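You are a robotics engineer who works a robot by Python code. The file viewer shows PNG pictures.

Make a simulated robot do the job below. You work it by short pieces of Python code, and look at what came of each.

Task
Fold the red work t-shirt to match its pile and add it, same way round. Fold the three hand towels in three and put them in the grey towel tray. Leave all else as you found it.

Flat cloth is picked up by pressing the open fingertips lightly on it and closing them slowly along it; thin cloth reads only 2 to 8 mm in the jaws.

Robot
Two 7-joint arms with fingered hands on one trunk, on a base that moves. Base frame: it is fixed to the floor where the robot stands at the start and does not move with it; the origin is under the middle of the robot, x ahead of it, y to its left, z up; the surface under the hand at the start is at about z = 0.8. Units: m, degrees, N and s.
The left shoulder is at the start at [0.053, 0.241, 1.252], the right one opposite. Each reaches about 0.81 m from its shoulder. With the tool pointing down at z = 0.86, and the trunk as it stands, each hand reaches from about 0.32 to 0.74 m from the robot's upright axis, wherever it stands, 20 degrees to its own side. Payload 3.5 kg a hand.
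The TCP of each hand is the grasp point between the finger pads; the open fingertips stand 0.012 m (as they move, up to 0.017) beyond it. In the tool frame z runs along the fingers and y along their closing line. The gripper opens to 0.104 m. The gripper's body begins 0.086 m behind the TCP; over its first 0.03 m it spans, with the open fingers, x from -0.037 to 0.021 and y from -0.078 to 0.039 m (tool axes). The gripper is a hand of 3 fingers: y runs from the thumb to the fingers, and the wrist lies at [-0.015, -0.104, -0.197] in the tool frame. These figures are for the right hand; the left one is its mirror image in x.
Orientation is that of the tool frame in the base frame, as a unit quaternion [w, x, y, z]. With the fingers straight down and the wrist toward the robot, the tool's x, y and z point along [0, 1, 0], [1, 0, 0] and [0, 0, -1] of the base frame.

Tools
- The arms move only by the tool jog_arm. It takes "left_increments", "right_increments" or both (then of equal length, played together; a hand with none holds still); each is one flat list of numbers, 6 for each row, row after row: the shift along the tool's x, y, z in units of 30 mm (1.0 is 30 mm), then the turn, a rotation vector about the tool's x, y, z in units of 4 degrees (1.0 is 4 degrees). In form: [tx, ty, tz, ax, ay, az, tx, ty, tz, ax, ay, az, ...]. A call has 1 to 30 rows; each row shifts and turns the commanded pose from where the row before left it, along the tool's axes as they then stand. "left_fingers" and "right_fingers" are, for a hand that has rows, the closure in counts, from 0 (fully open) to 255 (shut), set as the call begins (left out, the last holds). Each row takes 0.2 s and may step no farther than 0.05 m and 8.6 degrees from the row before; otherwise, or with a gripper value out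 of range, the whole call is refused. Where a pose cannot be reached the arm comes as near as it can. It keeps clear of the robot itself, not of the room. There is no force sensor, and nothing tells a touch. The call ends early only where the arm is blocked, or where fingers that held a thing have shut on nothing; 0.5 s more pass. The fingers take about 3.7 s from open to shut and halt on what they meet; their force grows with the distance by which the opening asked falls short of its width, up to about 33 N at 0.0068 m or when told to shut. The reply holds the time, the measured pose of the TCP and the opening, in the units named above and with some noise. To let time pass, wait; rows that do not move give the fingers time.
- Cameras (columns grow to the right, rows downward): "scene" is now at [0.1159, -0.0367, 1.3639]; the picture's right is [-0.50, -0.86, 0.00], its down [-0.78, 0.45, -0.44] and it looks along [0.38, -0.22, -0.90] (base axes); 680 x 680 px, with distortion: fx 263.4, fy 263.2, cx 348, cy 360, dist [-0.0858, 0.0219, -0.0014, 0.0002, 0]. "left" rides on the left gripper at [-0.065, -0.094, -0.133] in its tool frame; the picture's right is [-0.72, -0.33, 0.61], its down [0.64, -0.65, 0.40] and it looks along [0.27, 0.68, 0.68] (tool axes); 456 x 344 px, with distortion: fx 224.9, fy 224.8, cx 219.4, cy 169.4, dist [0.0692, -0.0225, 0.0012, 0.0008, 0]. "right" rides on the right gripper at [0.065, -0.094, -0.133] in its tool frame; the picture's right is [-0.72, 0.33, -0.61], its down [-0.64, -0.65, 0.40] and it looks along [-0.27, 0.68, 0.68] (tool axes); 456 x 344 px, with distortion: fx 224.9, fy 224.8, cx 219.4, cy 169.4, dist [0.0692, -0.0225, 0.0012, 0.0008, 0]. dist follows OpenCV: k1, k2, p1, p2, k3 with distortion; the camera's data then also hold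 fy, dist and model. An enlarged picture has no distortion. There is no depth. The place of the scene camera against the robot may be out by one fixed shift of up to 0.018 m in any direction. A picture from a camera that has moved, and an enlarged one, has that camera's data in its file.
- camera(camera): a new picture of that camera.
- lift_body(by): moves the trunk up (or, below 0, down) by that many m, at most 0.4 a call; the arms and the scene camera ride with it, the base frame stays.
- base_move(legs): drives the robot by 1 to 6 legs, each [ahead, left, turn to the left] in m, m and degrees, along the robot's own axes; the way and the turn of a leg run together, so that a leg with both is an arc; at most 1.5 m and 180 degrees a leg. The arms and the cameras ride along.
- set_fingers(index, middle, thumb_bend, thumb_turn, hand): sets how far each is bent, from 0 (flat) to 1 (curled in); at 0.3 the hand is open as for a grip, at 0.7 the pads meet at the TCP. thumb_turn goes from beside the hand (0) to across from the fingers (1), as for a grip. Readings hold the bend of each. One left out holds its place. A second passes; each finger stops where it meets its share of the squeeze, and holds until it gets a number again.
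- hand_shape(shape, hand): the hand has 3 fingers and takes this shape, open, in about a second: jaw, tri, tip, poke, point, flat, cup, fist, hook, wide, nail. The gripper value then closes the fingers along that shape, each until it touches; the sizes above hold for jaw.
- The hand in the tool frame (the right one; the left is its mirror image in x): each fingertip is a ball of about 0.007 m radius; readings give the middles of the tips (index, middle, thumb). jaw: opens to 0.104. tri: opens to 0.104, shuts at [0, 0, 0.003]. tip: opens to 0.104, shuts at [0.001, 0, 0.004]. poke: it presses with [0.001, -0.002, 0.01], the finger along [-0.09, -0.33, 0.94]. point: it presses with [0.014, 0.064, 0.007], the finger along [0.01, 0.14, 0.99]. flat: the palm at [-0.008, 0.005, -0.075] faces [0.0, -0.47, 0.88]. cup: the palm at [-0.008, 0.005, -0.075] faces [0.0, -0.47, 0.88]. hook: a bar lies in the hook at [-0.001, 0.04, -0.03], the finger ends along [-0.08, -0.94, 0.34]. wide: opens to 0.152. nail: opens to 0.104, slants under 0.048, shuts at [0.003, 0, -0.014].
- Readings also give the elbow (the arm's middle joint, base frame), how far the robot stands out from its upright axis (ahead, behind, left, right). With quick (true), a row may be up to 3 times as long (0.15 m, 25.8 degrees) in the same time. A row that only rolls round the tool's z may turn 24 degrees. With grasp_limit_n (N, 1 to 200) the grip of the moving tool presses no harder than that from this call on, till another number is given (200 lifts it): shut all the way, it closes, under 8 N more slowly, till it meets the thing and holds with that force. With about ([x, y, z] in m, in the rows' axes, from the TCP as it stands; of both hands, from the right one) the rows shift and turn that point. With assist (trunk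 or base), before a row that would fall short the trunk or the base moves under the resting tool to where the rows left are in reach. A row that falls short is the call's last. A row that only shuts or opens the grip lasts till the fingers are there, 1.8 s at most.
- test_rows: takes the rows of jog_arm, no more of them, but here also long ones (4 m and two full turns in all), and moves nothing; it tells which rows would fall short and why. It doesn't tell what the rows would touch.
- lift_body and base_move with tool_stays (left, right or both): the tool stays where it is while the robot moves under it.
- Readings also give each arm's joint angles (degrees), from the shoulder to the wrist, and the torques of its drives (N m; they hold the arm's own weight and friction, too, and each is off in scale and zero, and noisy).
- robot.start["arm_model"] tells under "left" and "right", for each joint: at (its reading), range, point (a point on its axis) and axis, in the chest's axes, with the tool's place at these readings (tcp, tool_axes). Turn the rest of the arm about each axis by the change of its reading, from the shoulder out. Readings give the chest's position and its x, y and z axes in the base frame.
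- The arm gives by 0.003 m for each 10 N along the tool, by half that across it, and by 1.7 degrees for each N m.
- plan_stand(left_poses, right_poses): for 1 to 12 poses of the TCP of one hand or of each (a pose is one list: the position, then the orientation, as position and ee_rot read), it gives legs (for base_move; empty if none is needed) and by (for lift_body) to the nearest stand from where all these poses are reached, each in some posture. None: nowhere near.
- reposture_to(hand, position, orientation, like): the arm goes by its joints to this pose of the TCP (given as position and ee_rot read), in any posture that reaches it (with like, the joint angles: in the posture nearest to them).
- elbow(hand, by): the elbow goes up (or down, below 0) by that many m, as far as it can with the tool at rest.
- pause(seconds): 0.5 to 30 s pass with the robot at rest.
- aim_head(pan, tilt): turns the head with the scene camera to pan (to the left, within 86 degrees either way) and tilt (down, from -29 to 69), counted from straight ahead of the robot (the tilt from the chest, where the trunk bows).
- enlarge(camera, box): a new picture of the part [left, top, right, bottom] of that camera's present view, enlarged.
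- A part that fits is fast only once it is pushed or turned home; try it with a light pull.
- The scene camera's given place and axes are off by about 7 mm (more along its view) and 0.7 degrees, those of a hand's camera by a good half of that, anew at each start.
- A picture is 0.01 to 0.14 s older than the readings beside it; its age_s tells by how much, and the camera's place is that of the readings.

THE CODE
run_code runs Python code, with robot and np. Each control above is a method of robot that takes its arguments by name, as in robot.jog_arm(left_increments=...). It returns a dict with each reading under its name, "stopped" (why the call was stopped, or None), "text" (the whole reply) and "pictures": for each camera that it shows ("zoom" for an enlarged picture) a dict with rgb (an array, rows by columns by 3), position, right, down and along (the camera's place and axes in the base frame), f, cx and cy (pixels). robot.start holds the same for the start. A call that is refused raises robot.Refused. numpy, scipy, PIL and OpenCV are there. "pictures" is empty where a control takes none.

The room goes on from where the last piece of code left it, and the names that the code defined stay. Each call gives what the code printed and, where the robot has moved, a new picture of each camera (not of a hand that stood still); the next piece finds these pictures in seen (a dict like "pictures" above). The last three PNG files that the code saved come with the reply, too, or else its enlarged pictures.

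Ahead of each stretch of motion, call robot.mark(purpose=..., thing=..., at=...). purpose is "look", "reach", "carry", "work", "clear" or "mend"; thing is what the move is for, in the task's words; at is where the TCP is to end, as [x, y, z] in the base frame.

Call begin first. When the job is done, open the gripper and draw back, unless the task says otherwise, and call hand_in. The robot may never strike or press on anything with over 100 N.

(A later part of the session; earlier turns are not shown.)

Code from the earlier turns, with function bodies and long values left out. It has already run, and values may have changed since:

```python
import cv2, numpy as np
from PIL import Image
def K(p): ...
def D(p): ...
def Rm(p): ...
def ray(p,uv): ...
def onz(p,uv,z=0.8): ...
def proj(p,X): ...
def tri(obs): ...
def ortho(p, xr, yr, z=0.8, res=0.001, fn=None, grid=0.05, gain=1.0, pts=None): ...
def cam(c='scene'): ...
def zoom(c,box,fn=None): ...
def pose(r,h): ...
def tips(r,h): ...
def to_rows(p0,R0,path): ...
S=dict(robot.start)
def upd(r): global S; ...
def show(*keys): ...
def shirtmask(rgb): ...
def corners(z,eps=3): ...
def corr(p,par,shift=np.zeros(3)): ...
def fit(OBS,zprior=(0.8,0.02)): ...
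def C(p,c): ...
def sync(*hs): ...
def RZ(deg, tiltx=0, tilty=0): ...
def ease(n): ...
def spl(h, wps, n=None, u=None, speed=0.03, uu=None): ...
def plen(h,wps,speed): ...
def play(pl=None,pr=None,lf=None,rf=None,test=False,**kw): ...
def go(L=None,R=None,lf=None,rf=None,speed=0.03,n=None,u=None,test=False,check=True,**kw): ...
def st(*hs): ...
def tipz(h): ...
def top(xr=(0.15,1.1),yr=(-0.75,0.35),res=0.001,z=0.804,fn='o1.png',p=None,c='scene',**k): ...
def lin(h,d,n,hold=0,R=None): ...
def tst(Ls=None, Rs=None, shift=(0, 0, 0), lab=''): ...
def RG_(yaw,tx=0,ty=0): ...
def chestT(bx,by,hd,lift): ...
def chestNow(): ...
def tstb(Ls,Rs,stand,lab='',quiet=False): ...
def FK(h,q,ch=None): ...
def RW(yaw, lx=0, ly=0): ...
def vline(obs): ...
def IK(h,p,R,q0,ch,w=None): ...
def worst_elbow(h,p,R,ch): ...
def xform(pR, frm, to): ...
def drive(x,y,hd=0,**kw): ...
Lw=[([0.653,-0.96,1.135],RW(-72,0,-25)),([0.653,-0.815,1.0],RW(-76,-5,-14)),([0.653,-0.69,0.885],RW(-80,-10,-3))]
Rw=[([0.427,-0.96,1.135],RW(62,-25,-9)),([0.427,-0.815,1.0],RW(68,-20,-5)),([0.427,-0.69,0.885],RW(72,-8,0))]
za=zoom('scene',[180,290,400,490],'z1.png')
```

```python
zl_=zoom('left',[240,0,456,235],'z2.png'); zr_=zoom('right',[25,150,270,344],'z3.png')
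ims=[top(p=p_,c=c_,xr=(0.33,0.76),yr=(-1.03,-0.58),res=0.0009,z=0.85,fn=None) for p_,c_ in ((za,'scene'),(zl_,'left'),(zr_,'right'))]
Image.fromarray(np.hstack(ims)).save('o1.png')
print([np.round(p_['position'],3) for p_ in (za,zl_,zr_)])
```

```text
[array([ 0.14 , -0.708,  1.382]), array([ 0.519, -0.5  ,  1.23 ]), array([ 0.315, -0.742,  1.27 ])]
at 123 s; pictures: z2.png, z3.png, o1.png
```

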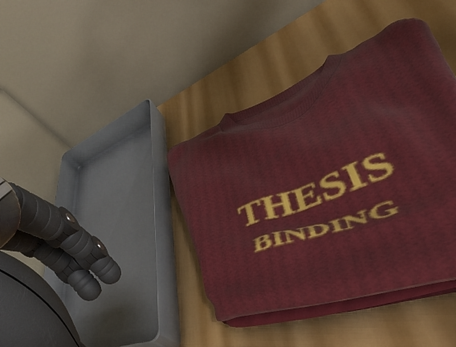

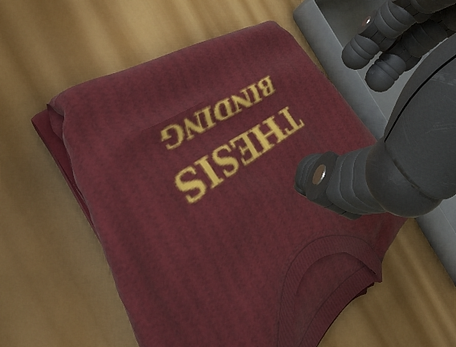

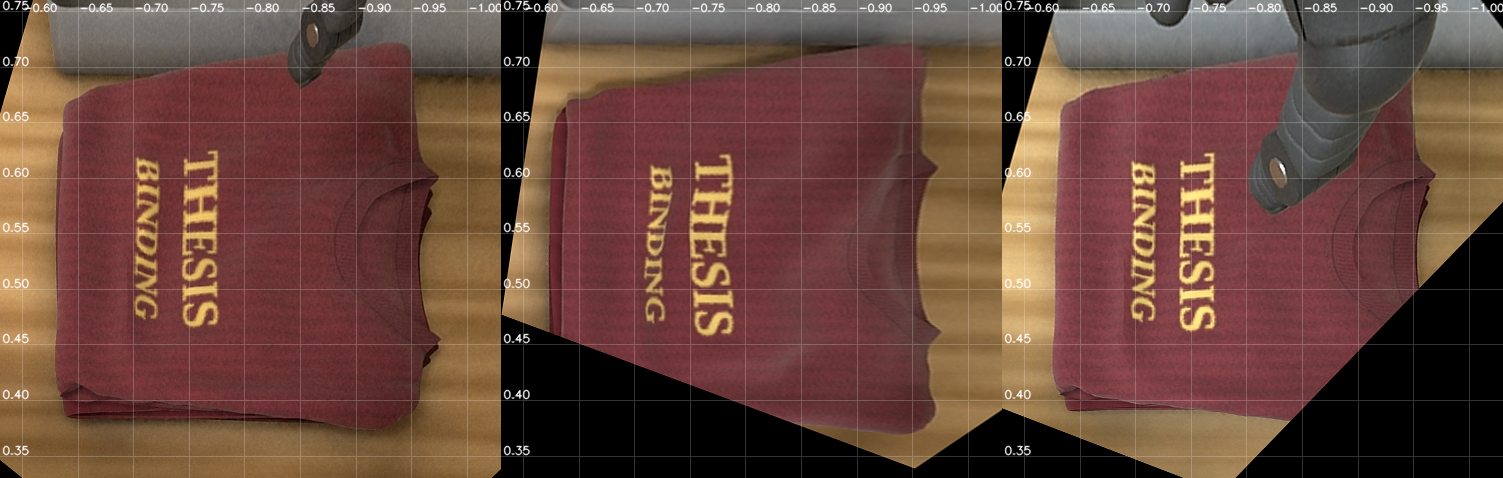

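```python
z1=zoom('scene',[300,335,375,410],'z1.png'); z2=zoom('scene',[260,305,335,380],'z2.png'); z3=zoom('scene',[215,405,295,475],'z3.png')
print('pile near crease corner now',tri([(C(za,'scene'),(220,563)),(C(zr_,'right'),(31,120))]))
for nm,a,b,c in [('neck near',(541,251),(332,55),None),('neck far',(443,160),(226,114),(382,281)),('T',(238,247),(237,212),(301,112)),('far sh',(355,110),(170,150),None)]:
    ob=[(C(za,'scene'),a),(C(zl_,'left'),b)]+([(C(zr_,'right'),c)] if c else [])
    print(nm,tri(ob))
```

```text
pile near crease corner now (array([ 0.393 , -0.638 ,  0.8345]), [np.float64(0.0015579471887734624), np.float64(0.0015579471887733373)])
neck near (array([ 0.4574, -0.9793,  0.8439]), [np.float64(0.0003921893384079419), np.float64(0.00039218933840794634)])
neck far (array([ 0.6099, -0.978 ,  0.8408]), [np.float64(0.0022770343256554135), np.float64(0.0018577058829367399), np.float64(0.002495655503014726)])
T (array([ 0.6137, -0.7629,  0.8684]), [np.float64(0.007426142311203205), np.float64(0.003950071408963773), np.float64(0.007938000901796286)])
far sh (array([ 0.7059, -0.9417,  0.8605]), [np.float64(0.0017429657270138226), np.float64(0.0017429657270138237)])
at 123 s; pictures: z1.png, z2.png, z3.png
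```

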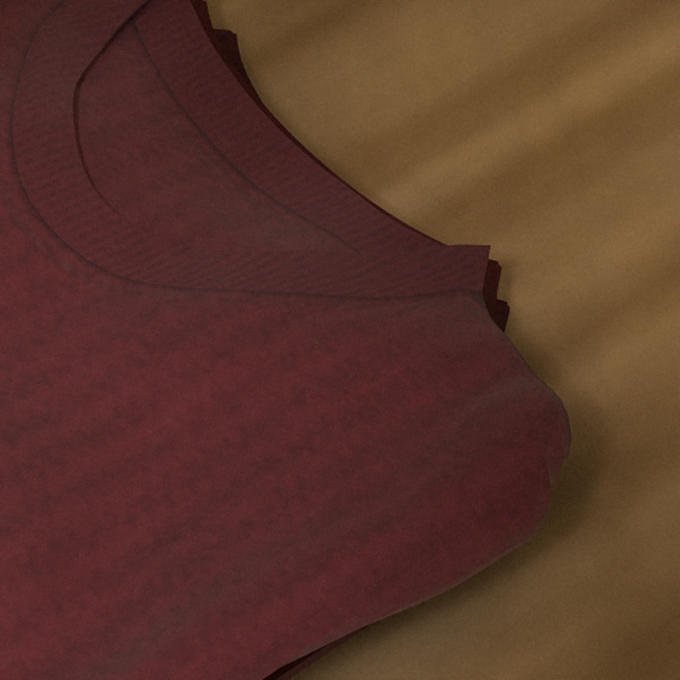

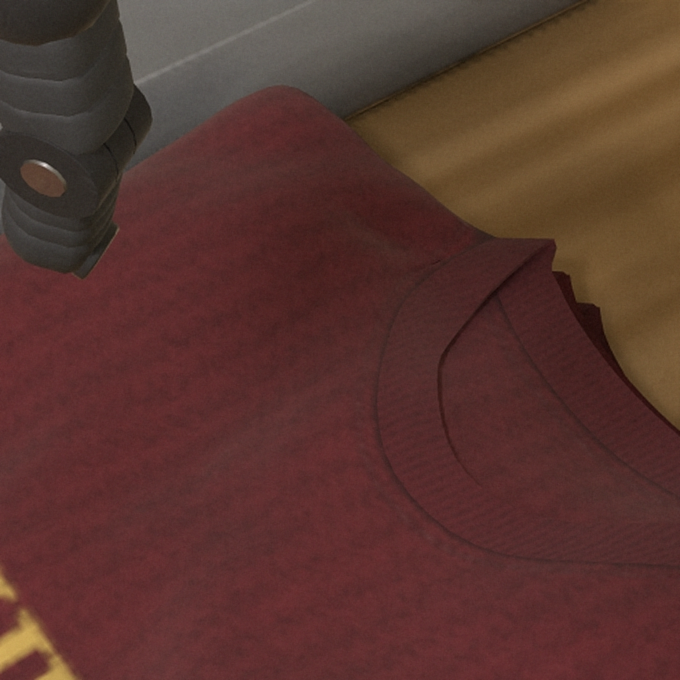

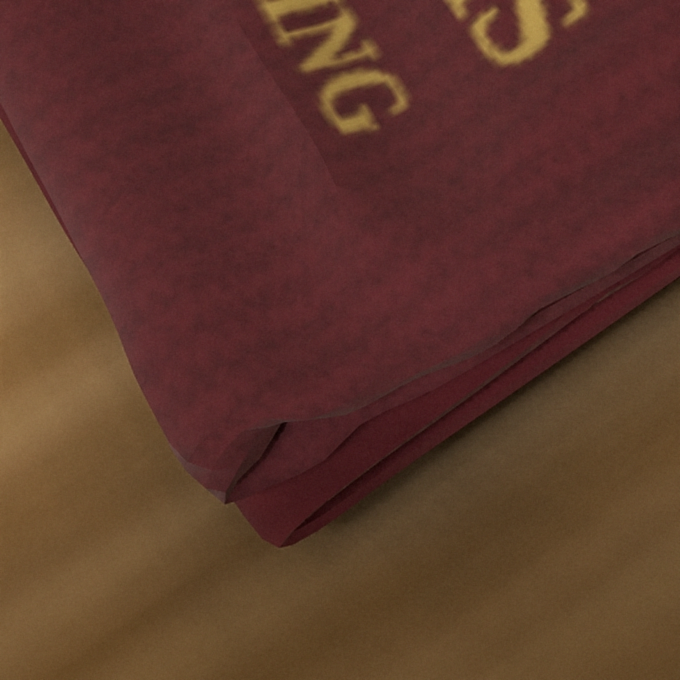

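```python
now=S['robot x, y, heading']
for lift in (0,-0.06,-0.1):
  for ly in (0,-12):
    Ls=[([0.635,-0.85,0.95],RW(-75,0,ly)),([0.635,-0.925,0.85],RW(-80,0,ly)),([0.635,-0.8,0.98],RW(-78,0,0)),([0.635,-0.68,1.0],RW(-78))]
    Rs=[([0.435,-0.85,0.95],RW(60)),([0.435,-0.925,0.85],RW(75)),([0.435,-0.8,0.98],RW(72)),([0.435,-0.68,1.0],RW(70))]
    tstb(Ls,Rs,tuple(now)+(lift,),f'{lift} {ly}'); print('   ',[np.round(worst_elbow('right',a,b,chestT(*now,lift))[0],3) for a,b in Rs])
```

```text
0 0 left hand would fall short: row 2 (row 2: the arm is stretched; short by 0.025 m and 1.0 degrees; another posture of the arm reaches the last pose)
    [np.float64(-1.067), np.float64(-1.027), np.float64(-1.04), np.float64(-0.98)]
0 -12 every row is in reach
    [np.float64(-1.067), np.float64(-1.027), np.float64(-1.04), np.float64(-0.98)]
-0.06 0 every row is in reach
    [np.float64(-1.089), np.float64(-1.074), np.float64(-1.06), np.float64(-0.995)]
-0.06 -12 every row is in reach
    [np.float64(-1.089), np.float64(-1.074), np.float64(-1.06), np.float64(-0.995)]
-0.1 0 every row is in reach
    [np.float64(-1.1), np.float64(-1.096), np.float64(-1.069), np.float64(-1.001)]
-0.1 -12 every row is in reach
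    [np.float64(-1.1), np.float64(-1.096), np.float64(-1.069), np.float64(-1.001)]
at 123 s; pictures: scene
```

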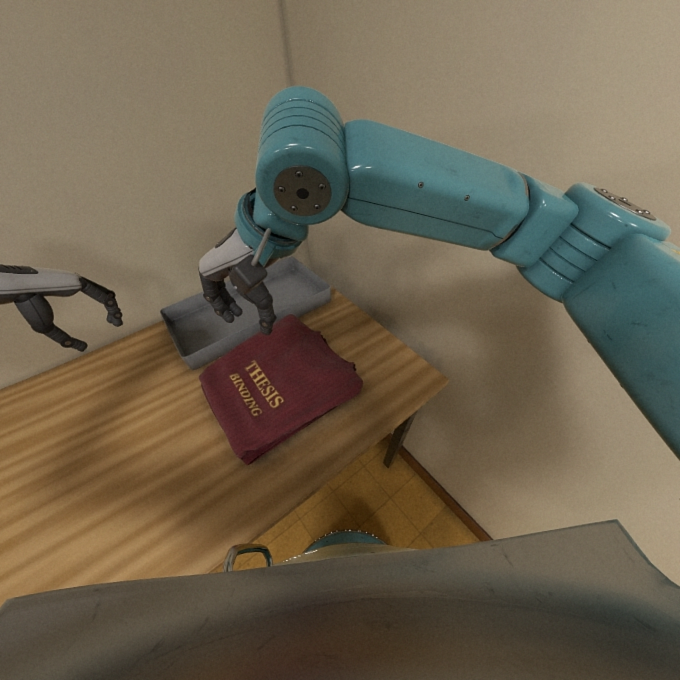

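```python
robot.mark(purpose='mend',thing='red work t-shirt, open its top half to refold the spread sides',at=[0.632,-0.933,0.885])
Lw=[([0.635,-0.82,0.98],RW(-75,0,-8)),([0.632,-0.933,0.885],RW(-85,0,-12))]
Rw=[([0.435,-0.88,1.0],RW(62)),([0.437,-0.934,0.885],RW(80))]
r=go(L=Lw,R=Rw,lf=160,rf=160,n=16)
st(); show('right_elbow')
pl=cam('left'); pr=cam('right')
ims=[top(p=p_,c=c_,xr=(0.33,0.76),yr=(-1.03,-0.75),res=0.0007,z=0.848,fn=None) for p_,c_ in ((pl,'left'),(pr,'right'))]
Image.fromarray(np.hstack(ims)).save('o1.png')
```

```text
TEST: every row is in reach
["left joints allow a turn about the tool's z of: [0.0, 0.0]", "right joints allow a turn about the tool's z of: [210.0, -10.0]"]
left pos [ 0.632  -0.9327  0.8844] err mm [ 0.   0.3 -0.6] rot err [-0.1 -0.1 -0.5] w 0.0387 bend [0.55, 0.55, 0.56, 1.0]
   tips [[0.6284, -0.9592, 0.881], [0.6458, -0.9587, 0.8839], [0.6303, -0.9058, 0.8804]]
   q [74.5, 7.1, -81.7, 34.7, 84.0, -35.9, -33.5] tau [11.4, -1.2, 3.25, 1.89, 0.24, 0.53, 0.15]
right pos [ 0.4377 -0.9332  0.8855] err mm [0.7 0.8 0.5] rot err [-0.3  0.  -0.1] w 0.0376 bend [0.55, 0.55, 0.56, 1.0]
   tips [[0.4362, -0.9066, 0.8824], [0.4532, -0.9096, 0.883], [0.4332, -0.9599, 0.882]]
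   q [70.5, 8.1, -72.3, 43.1, 102.7, -77.1, -88.0] tau [12.09, 0.03, 3.85, 2.75, 0.4, 0.08, 0.11]
time_s 126.6
left_position [0.632, -0.9327, 0.8844]
left_ee_rot [0.019, 0.993, 0.046, 0.104]
left_grip_width 0.0387
right_position [0.4377, -0.9332, 0.8855]
right_ee_rot [0.001, 0.086, 0.996, 0.016]
right_grip_width 0.0376
robot x, y, heading [0.0241, -0.6201, -33.4]
right_elbow [0.16, -1.018, 1.134]
at 127 s; pictures: scene, right, left, o1.png
```

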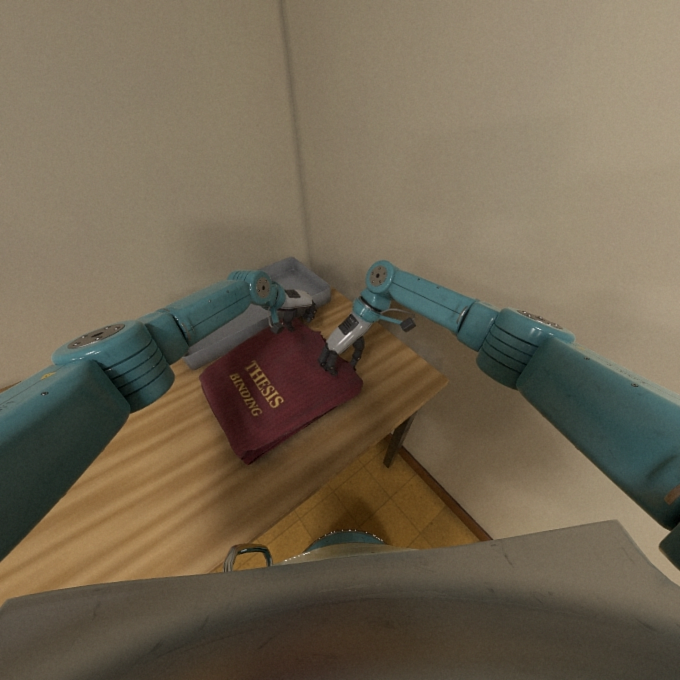

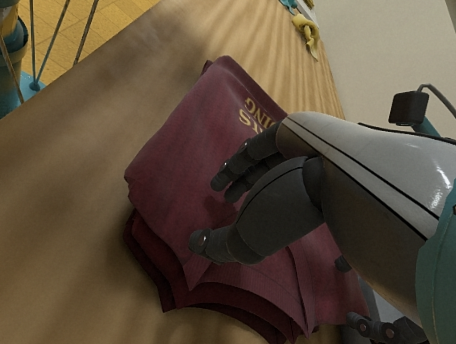

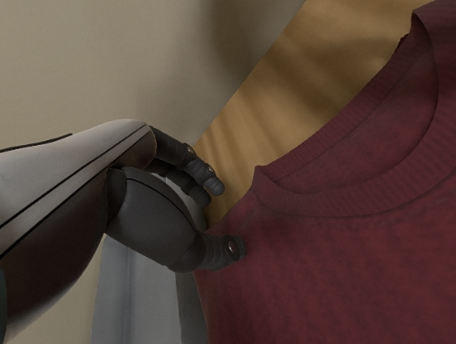

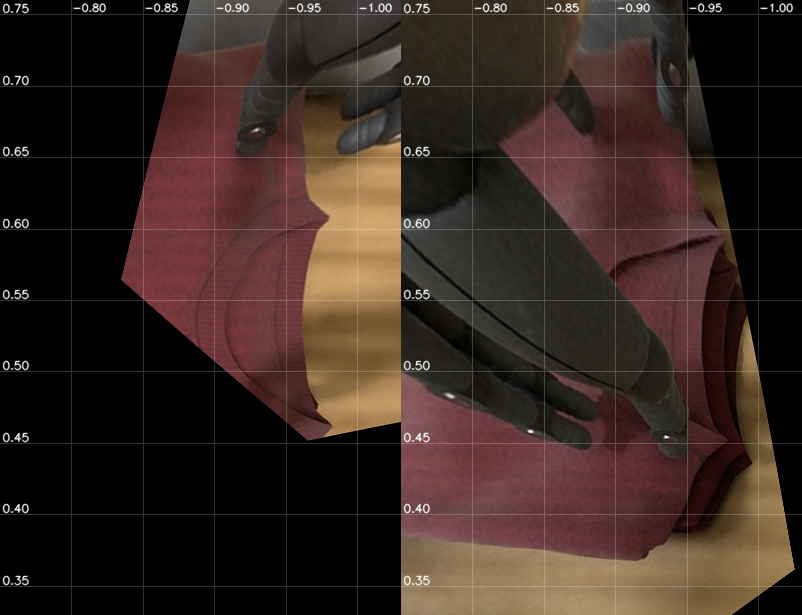

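```python
z1=zoom('right',[110,160,290,344],'z1.png'); z2=zoom('right',[200,230,380,344],'z2.png'); z3=zoom('scene',[255,290,385,410],'z3.png')
print(tri([(C(pr,'right'),(190,291)),(C(pl,'left'),(413,12))]),tri([(C(pr,'right'),(308,334)),(C(pl,'left'),(256,166))]))
```

```text
(array([ 0.4587, -0.98  ,  0.8448]), [np.float64(0.0044521127074465296), np.float64(0.004452112707446764)]) (array([ 0.6033, -0.9746,  0.8475]), [np.float64(0.004677989686608077), np.float64(0.004677989686608183)])
at 127 s; pictures: z1.png, z2.png, z3.png
```

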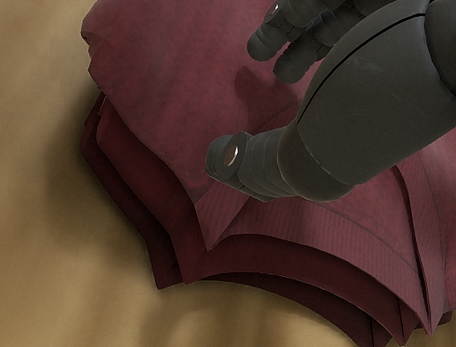

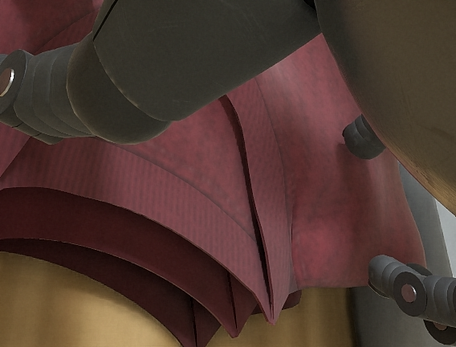

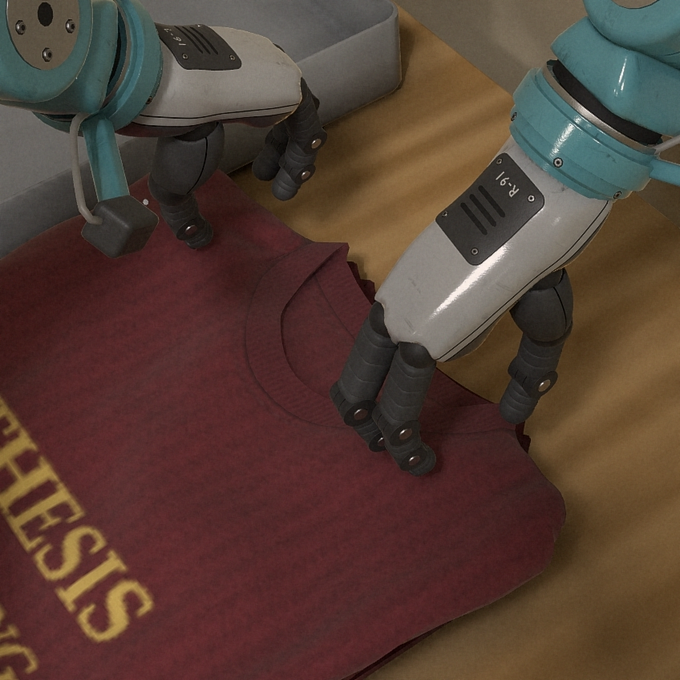

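```python
r=go(L=[([0.629,-0.924,0.847],RW(-85,3,-12))],R=[([0.441,-0.921,0.847],RW(80,3,0))],n=6)
st(); print(tipz('left'),tipz('right'))
```

```text
TEST: every row is in reach
["left joints allow a turn about the tool's z of: [0.0, 0.0]", "right joints allow a turn about the tool's z of: [200.0, 0.0]"]
left pos [ 0.6281 -0.9263  0.8541] err mm [-0.9 -2.3  7.1] rot err [ 0.1  0.3 -0.1] w 0.0407 bend [0.55, 0.55, 0.53, 1.0]
   tips [[0.6247, -0.9526, 0.8492], [0.6421, -0.9522, 0.8523], [0.6282, -0.8991, 0.8525]]
   q [72.4, 0.6, -79.7, 22.2, 85.6, -36.0, -41.7] tau [6.33, -1.31, 1.02, 0.08, 0.17, -0.41, 0.06]
right pos [ 0.4409 -0.9212  0.8551] err mm [-0.1 -0.2  8.1] rot err [ 0.1 -0.3 -0.1] w 0.0383 bend [0.57, 0.58, 0.55, 1.0]
   tips [[0.4392, -0.896, 0.854], [0.4556, -0.9005, 0.8541], [0.4354, -0.949, 0.8493]]
   q [68.7, 1.0, -70.4, 28.3, 103.6, -77.3, -97.5] tau [5.73, -2.44, -0.18, 2.25, -0.13, 0.64, -0.12]
[0.8422 0.8453 0.8455] [0.847  0.8471 0.8423]
at 128 s; pictures: scene, right, left
```

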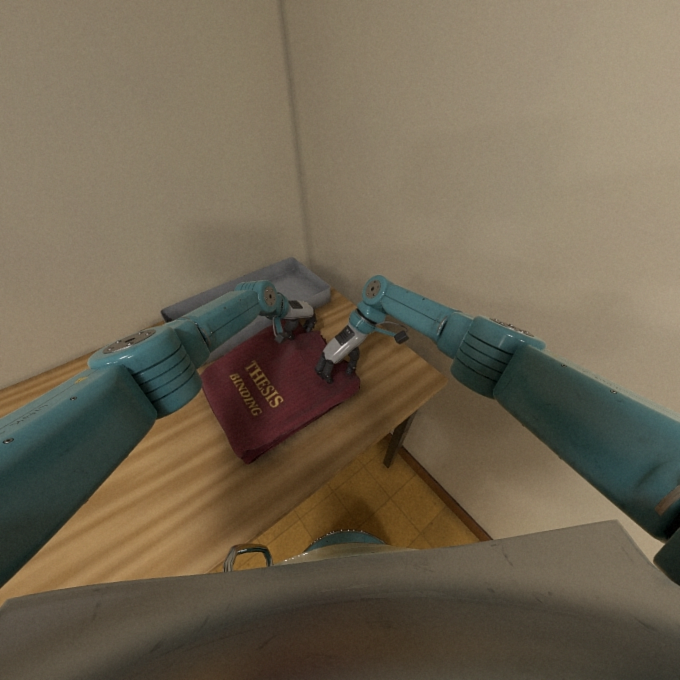

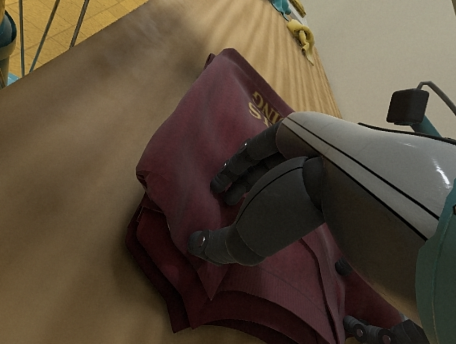

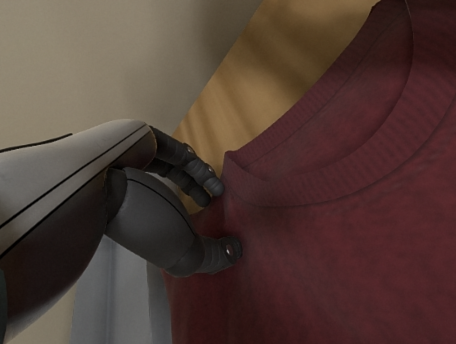

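```python
r=go(L=[([0.6285,-0.925,0.8538],RW(-85,3,-12))],R=[([0.441,-0.921,0.8548],RW(80,3,0))],n=2,check=False)
r=play(lin('left',[0,0.012,0.0008],7,1),lin('right',[0,0.012,0.0008],7,1),lf=255,rf=255)
st()
Image.fromarray(np.hstack([cam('left')['rgb'],cam('right')['rgb']])).save('z1.png')
r=go(L=[([0.6285,-0.908,0.88],RW(-85,3,-10)),([0.6285,-0.875,0.93],RW(-82,0,-6))],R=[([0.441,-0.904,0.88],RW(80,3,0)),([0.441,-0.872,0.93],RW(78))],n=6,u=[0,0.35,1])
st()
z3=zoom('scene',[200,270,400,470],'z3.png')
```

```text
["left joints allow a turn about the tool's z of: [0.0, 0.0]", "right joints allow a turn about the tool's z of: [200.0, 0.0]"]
["left joints allow a turn about the tool's z of: [0.0, 0.0]", "right joints allow a turn about the tool's z of: [200.0, 0.0]"]
left pos [ 0.6287 -0.9146  0.8563] err mm [ 0.2 -1.6  1.7] rot err [-0.   0.1 -0.3] w 0.0052 bend [0.68, 0.71, 0.68, 1.0]
   tips [[0.6248, -0.9255, 0.8507], [0.6399, -0.9195, 0.8565], [0.6267, -0.9107, 0.856]]
   q [72.2, 7.8, -82.5, 35.1, 80.9, -35.9, -31.9] tau [9.9, -0.31, 2.66, 0.92, 0.13, -0.06, 0.08]
right pos [ 0.4414 -0.9092  0.8572] err mm [ 0.4 -0.2  1.6] rot err [ 0.  -0.1 -0.1] w 0.0034 bend [0.7, 0.71, 0.71, 1.0]
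   tips [[0.4356, -0.8999, 0.8555], [0.4538, -0.9073, 0.8553], [0.4436, -0.9067, 0.86]]
   q [67.7, 2.9, -70.5, 34.9, 102.6, -76.0, -93.0] tau [10.29, -1.47, 2.13, 2.49, 0.28, -0.16, -0.01]
TEST: every row is in reach
["left joints allow a turn about the tool's z of: [30.0, -110.0]", "right joints allow a turn about the tool's z of: [200.0, -30.0]"]
left pos [ 0.6284 -0.8756  0.9299] err mm [-0.1 -0.6 -0.1] rot err [ 0.1  0.1 -0.2] w 0.0047 bend [0.68, 0.72, 0.68, 1.0]
   tips [[0.6231, -0.886, 0.9257], [0.6398, -0.8778, 0.9303], [0.6251, -0.8717, 0.9294]]
   q [77.7, 24.7, -83.3, 60.7, 81.3, -42.1, -16.9] tau [11.57, -0.7, 5.22, 1.5, 0.27, 0.46, 0.14]
right pos [ 0.441  -0.871   0.9303] err mm [0.  1.  0.3] rot err [-0.3 -0.  -0.4] w 0.0009 bend [0.68, 0.71, 0.76, 1.0]
   tips [[0.4363, -0.8609, 0.9266], [0.4514, -0.8687, 0.9278], [0.4432, -0.8673, 0.9318]]
   q [72.6, 9.9, -74.7, 60.8, 101.3, -72.4, -69.9] tau [11.43, -1.07, 6.04, 2.3, 0.59, 0.09, -0.06]
at 137 s; pictures: scene, right, left, z1.png, z3.png
```

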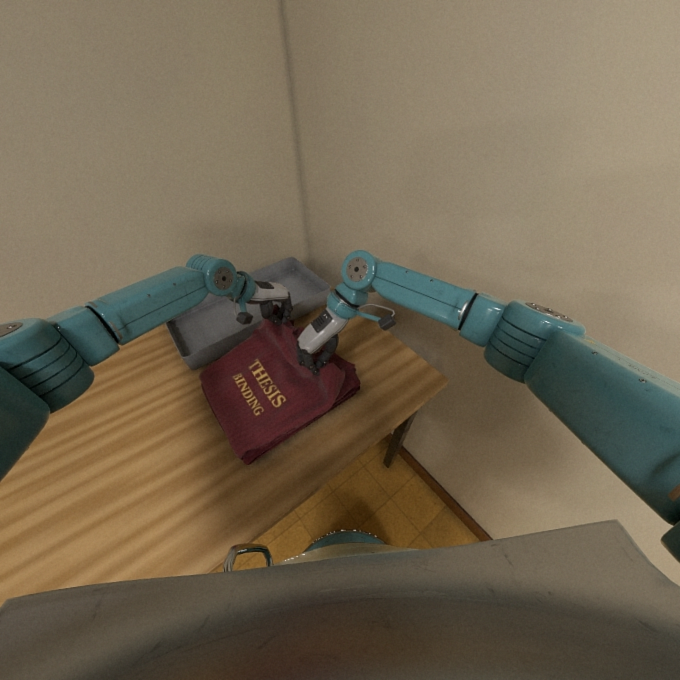

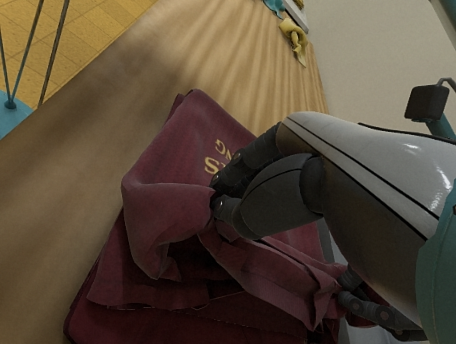

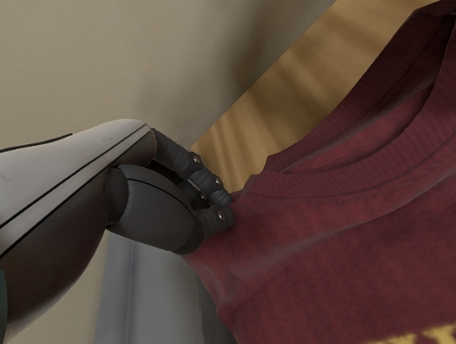

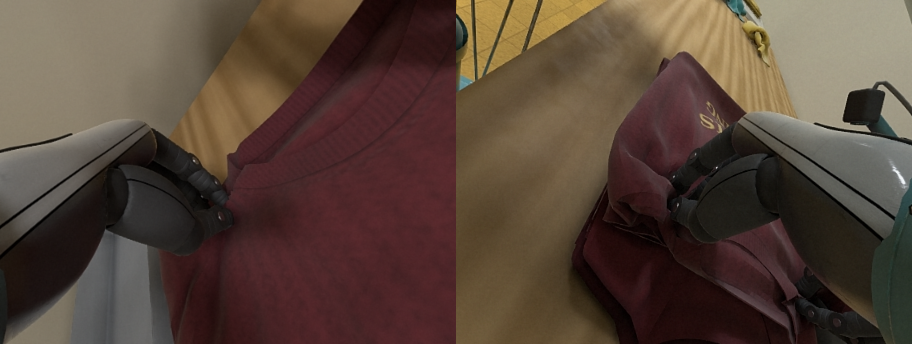

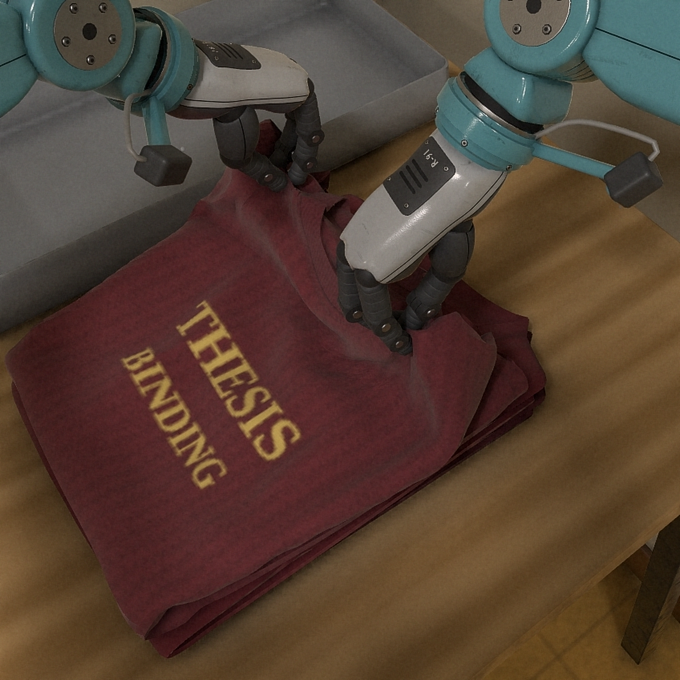

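```python
robot.mark(purpose='mend',thing='red work t-shirt, open its top half',at=[0.6285,-0.39,0.83])
r=go(L=[([0.6285,-0.81,0.985],RW(-80,0,-3)),([0.6285,-0.73,1.0],RW(-78))],R=[([0.441,-0.81,0.985],RW(75)),([0.441,-0.73,1.0],RW(72))],n=8)
bx,by,bh=S['robot x, y, heading']
r=drive(bx,by+0.27,bh); show()
z3=zoom('scene',[180,240,440,500],'z3.png')
```

```text
TEST: every row is in reach
["left joints allow a turn about the tool's z of: [70.0, -180.0]", "right joints allow a turn about the tool's z of: [140.0, -50.0]"]
stand [0.0269, -0.3456, -33.9]
time_s 141.4
left_position [0.6286, -0.4592, 0.9997]
left_ee_rot [0.013, 0.995, 0.101, 0.004]
left_grip_width 0.0047
right_position [0.4416, -0.4572, 1.0004]
right_ee_rot [0.004, 0.159, 0.987, 0.014]
right_grip_width 0.0009
robot x, y, heading [0.0269, -0.3456, -33.9]
at 142 s; pictures: scene, right, left, z3.png
```

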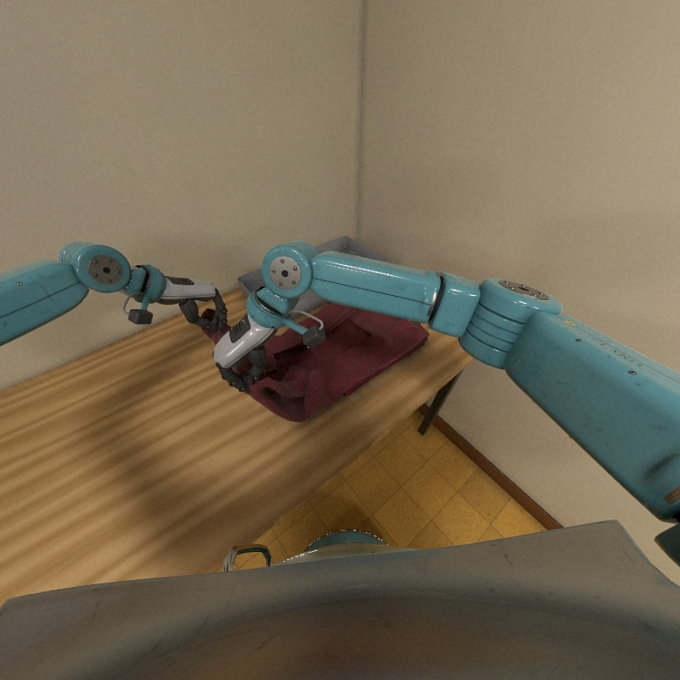

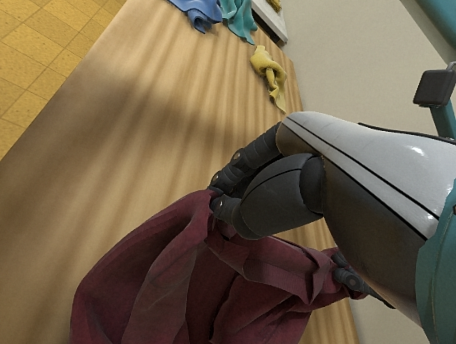

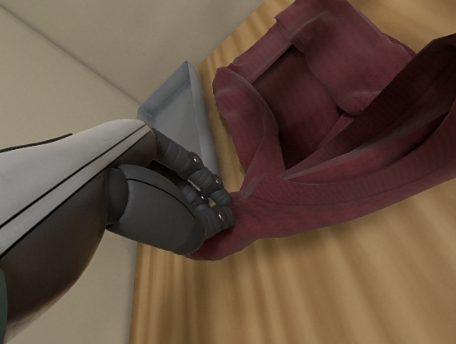

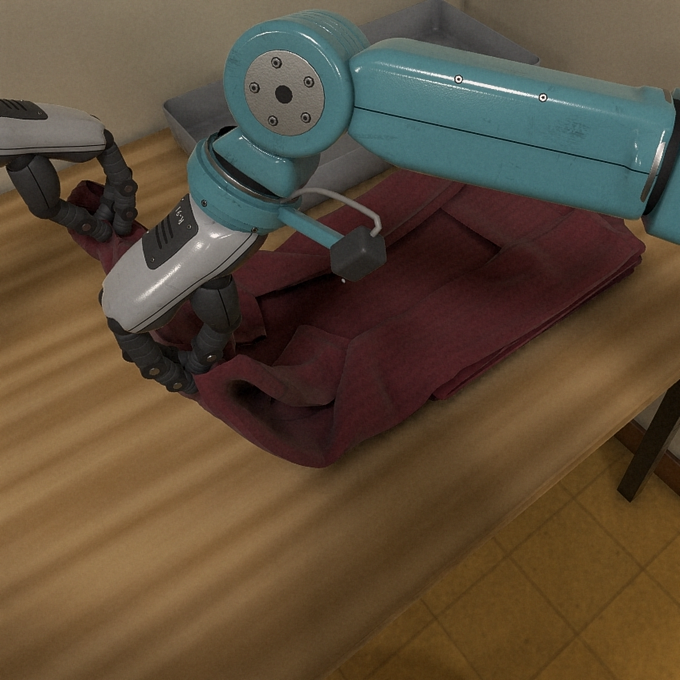

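```python
r=go(L=[([0.6285,-0.41,0.91],RW(-80,0,0)),([0.6285,-0.375,0.822],RW(-80,-5,0))],R=[([0.441,-0.41,0.91],RW(73)),([0.441,-0.375,0.822],RW(74,-5,0))],n=10)
st()
r=go(L=[([0.6285,-0.362,0.822],RW(-80,-4,0))],R=[([0.441,-0.362,0.822],RW(74,-4,0))],n=6,lf=165,rf=165)
Image.fromarray(np.hstack([cam('left')['rgb'],cam('right')['rgb']])).save('z1.png')
z3=zoom('scene',[180,280,440,500],'z3.png')
```

```text
TEST: every row is in reach
["left joints allow a turn about the tool's z of: [60.0, 0.0]", "right joints allow a turn about the tool's z of: [80.0, -10.0]"]
left pos [ 0.6284 -0.3737  0.8224] err mm [-0.1  1.3  0.4] rot err [ 0.1 -0.   0. ] w 0.0047 bend [0.68, 0.72, 0.68, 1.0]
   tips [[0.6231, -0.3845, 0.8198], [0.6398, -0.3756, 0.8218], [0.625, -0.37, 0.822]]
   q [52.0, 56.2, -72.7, 76.0, 108.5, -31.1, -51.9] tau [7.09, 5.58, 4.66, 1.49, 0.28, 0.28, 0.13]
right pos [ 0.4413 -0.3743  0.8225] err mm [0.3 0.7 0.5] rot err [ 0.1 -0.2  0.1] w 0.0009 bend [0.68, 0.71, 0.76, 1.0]
   tips [[0.4374, -0.3643, 0.8178], [0.4518, -0.373, 0.8199], [0.4438, -0.3707, 0.8237]]
   q [63.6, -17.4, -93.1, 49.9, 85.9, -49.9, -47.9] tau [8.1, -3.85, 4.21, 2.32, 0.22, 0.25, 0.02]
TEST: every row is in reach
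["left joints allow a turn about the tool's z of: [60.0, -10.0]", "right joints allow a turn about the tool's z of: [80.0, 0.0]"]
at 146 s; pictures: scene, right, left, z1.png, z3.png
```

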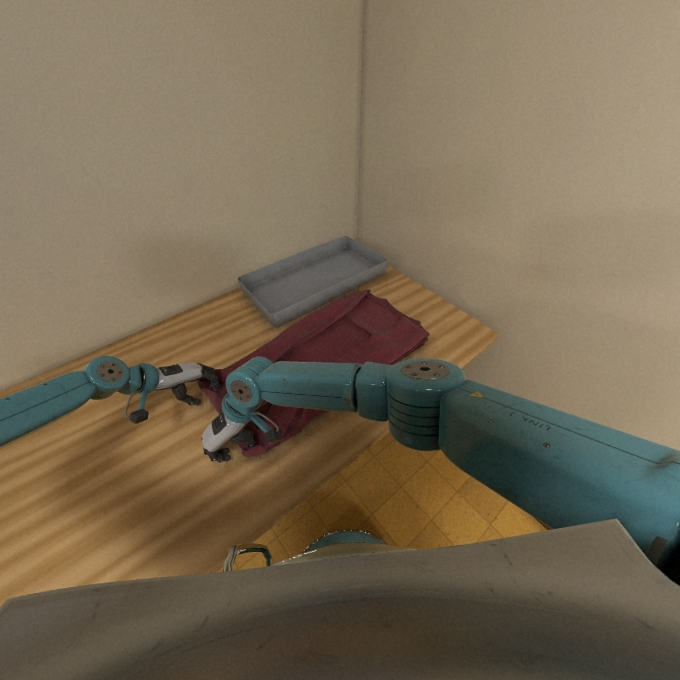

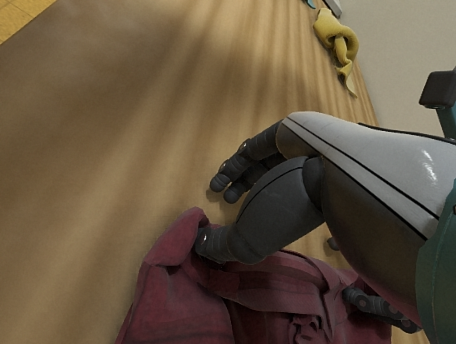

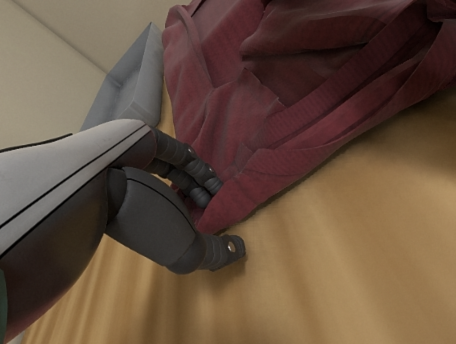

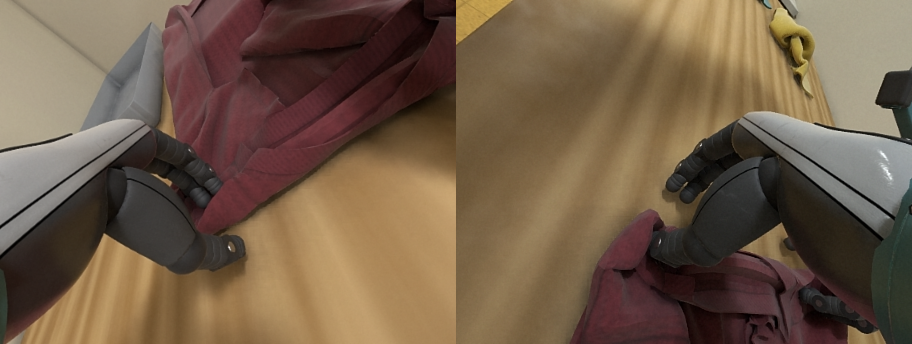

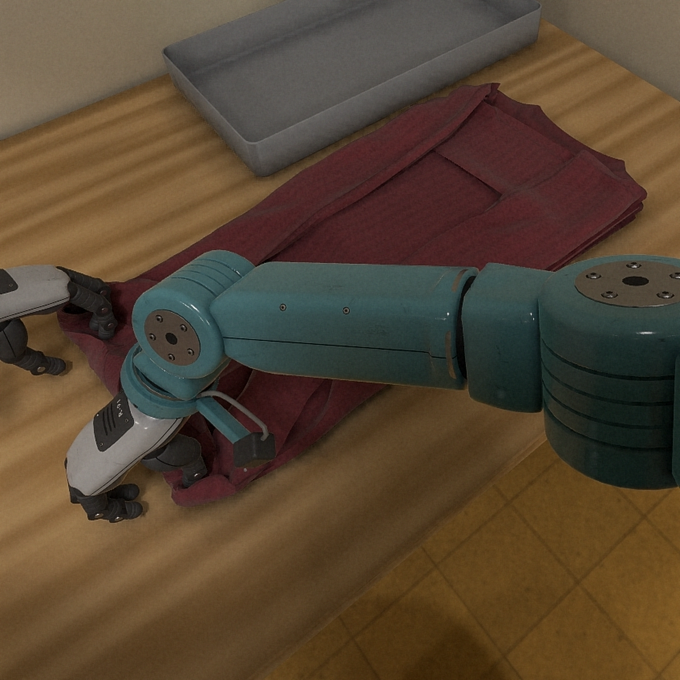

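```python
robot.mark(purpose='mend',thing='red work t-shirt, brush the collar flat',at=[0.6285,-0.28,0.822])
bx,by,bh=S['robot x, y, heading']
r=drive(bx,by+0.085,bh)
r=go(L=[([0.6285,-0.275,0.87],RW(-78)),([0.62,-0.24,1.08],RW(-65))],R=[([0.441,-0.28,0.87],RW(72)),([0.43,-0.40,1.14],RW(30))],n=13,u=[0,0.2,1])
za=zoom('scene',[200,260,480,480],'z1.png')
top(p=za,xr=(0.3,0.78),yr=(-1.05,-0.2),res=0.0007,z=0.825,fn='o1.png')
```

```text
stand [0.0227, -0.2596, -33.9]
TEST: every row is in reach
["left joints allow a turn about the tool's z of: [160.0, -170.0]", "right joints allow a turn about the tool's z of: [120.0, -100.0]"]
at 151 s; pictures: scene, right, left, z1.png, o1.png
```

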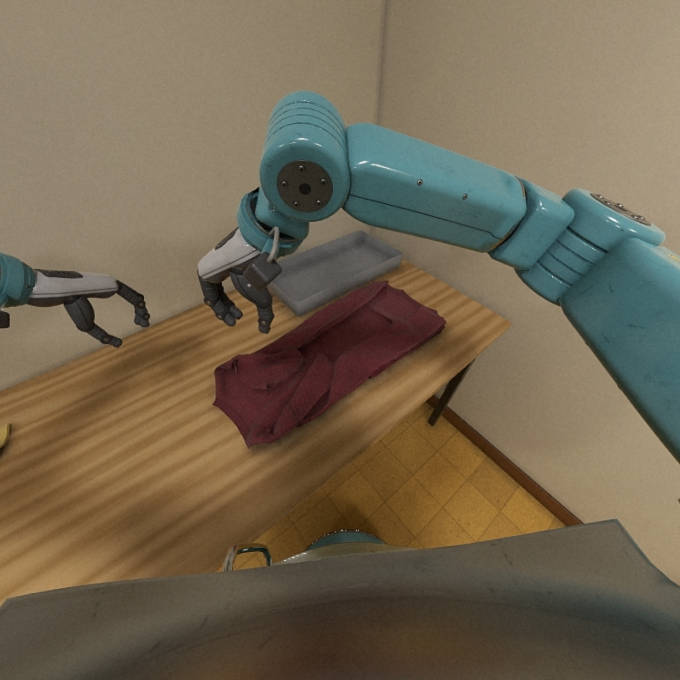

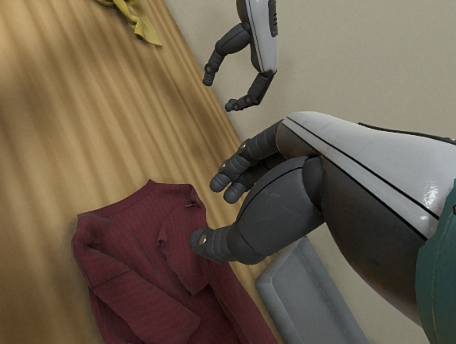

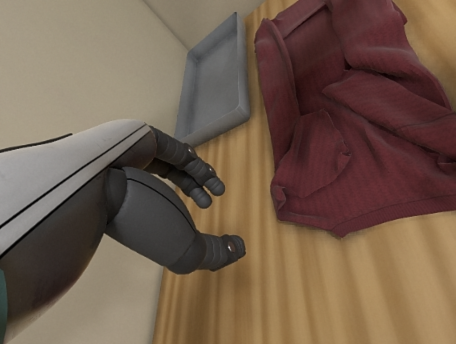

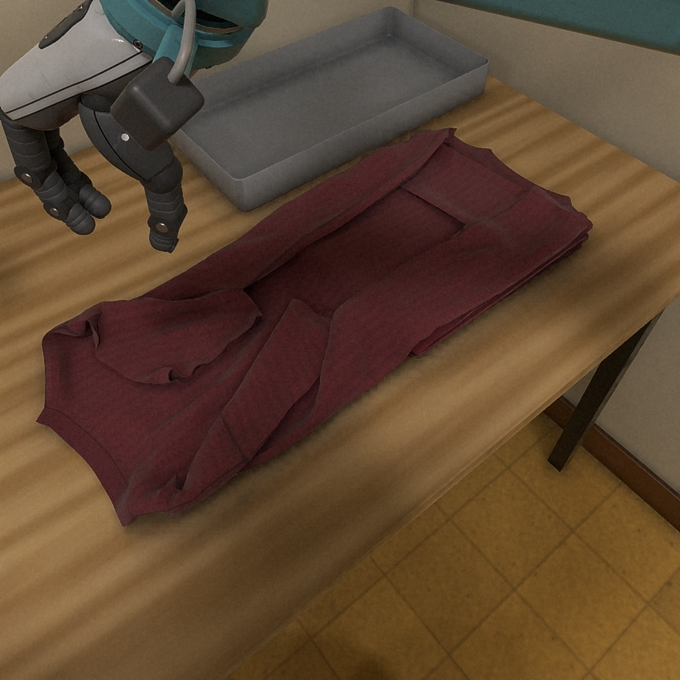

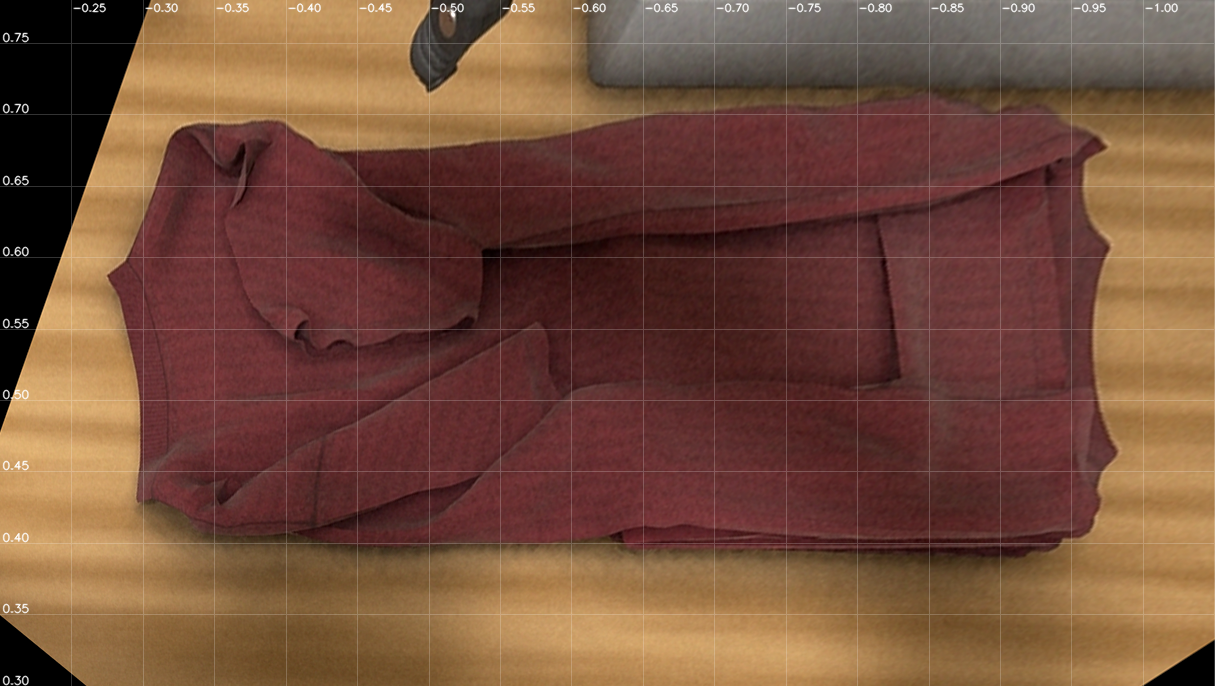

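```python
z1=zoom('scene',[205,325,345,455],'z1.png'); z2=zoom('scene',[320,270,455,380],'z2.png')
zl_=zoom('left',[250,70,456,250]); zr_=zoom('right',[60,170,280,344])
Image.fromarray(np.hstack([zl_['rgb'],zr_['rgb']])).resize((1368,520),Image.LANCZOS).save('z3.png')
```

```text
at 151 s; pictures: z1.png, z2.png, z3.png
```

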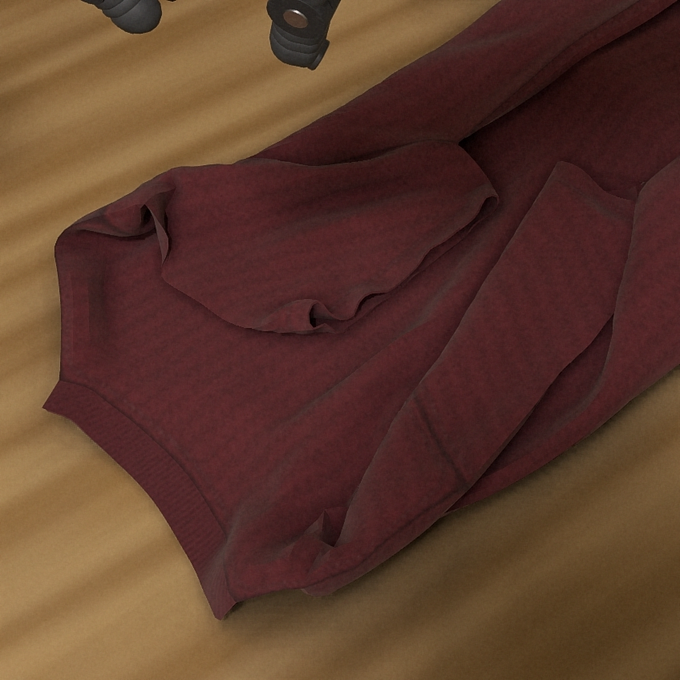

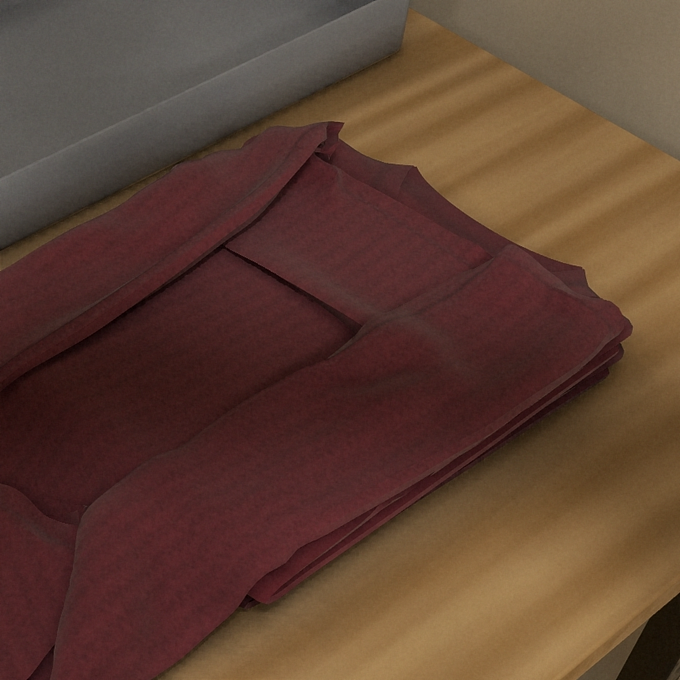

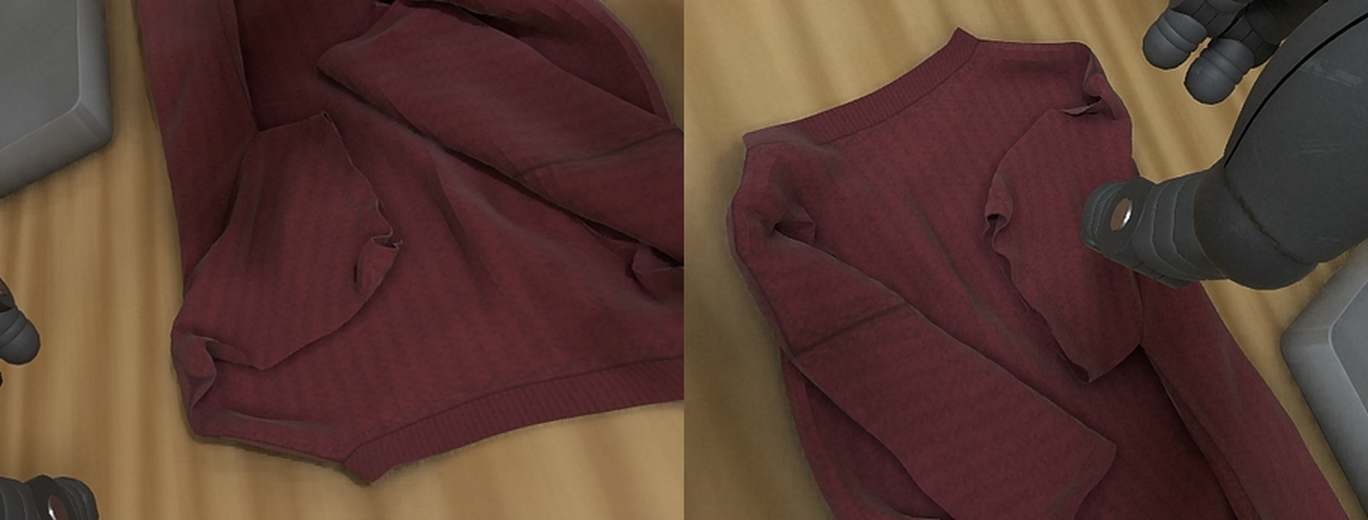

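```python
Z1,ZL,ZR=C(z1,'scene'),C(zl_,'left'),C(zr_,'right')
def T3(a,b,c):
    ob=[]
    if a: ob.append((Z1,a))
    if b: ob.append((ZL,(b[0]/1.5,b[1]*347/520)))
    if c: ob.append((ZR,((c[0]-684)/1.5,c[1]*347/520)))
    X,e=tri(ob); return np.round(X,3),np.round(e,4)
print(zl_['rgb'].shape)
for nm,a,b,c in [('near tip',(560,161),(319,68),(1115,442)),('near seam',(415,393),(515,178),(908,305)),('near seam2',(468,484),(676,128),(792,354)),('far under',(498,197),(325,113),(1089,381)),('far tip',(318,331),(402,243),(987,218)),('far neck',(43,407),(370,487),(958,28)),('near neck',(222,619),None,(744,133)),('far pit',(457,143),(257,132),None),('far sh',(57,237),(192,432),(1088,43))]:
    print(nm,*T3(a,b,c))
```

```text
(347, 456, 3)
near tip [ 0.559 -0.576  0.82 ] [0.0032 0.0008 0.0037]
near seam [ 0.48  -0.429  0.817] [0.0017 0.0037 0.0029]
near seam2 [ 0.414 -0.419  0.827] [0.0023 0.0041 0.0043]
far under [ 0.563 -0.535  0.816] [0.0022 0.0019 0.0026]
far tip [ 0.543 -0.406  0.824] [0.0032 0.0031 0.0029]
far neck [ 0.594 -0.273  0.817] [0.0012 0.0032 0.0035]
near neck [ 0.436 -0.294  0.813] [0.0027 0.0027]
far pit [ 0.61  -0.54   0.821] [0.0021 0.0021]
far sh [ 0.689 -0.321  0.827] [0.0022 0.0012 0.0022]
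at 151 s; pictures: none, as the robot has not moved
```

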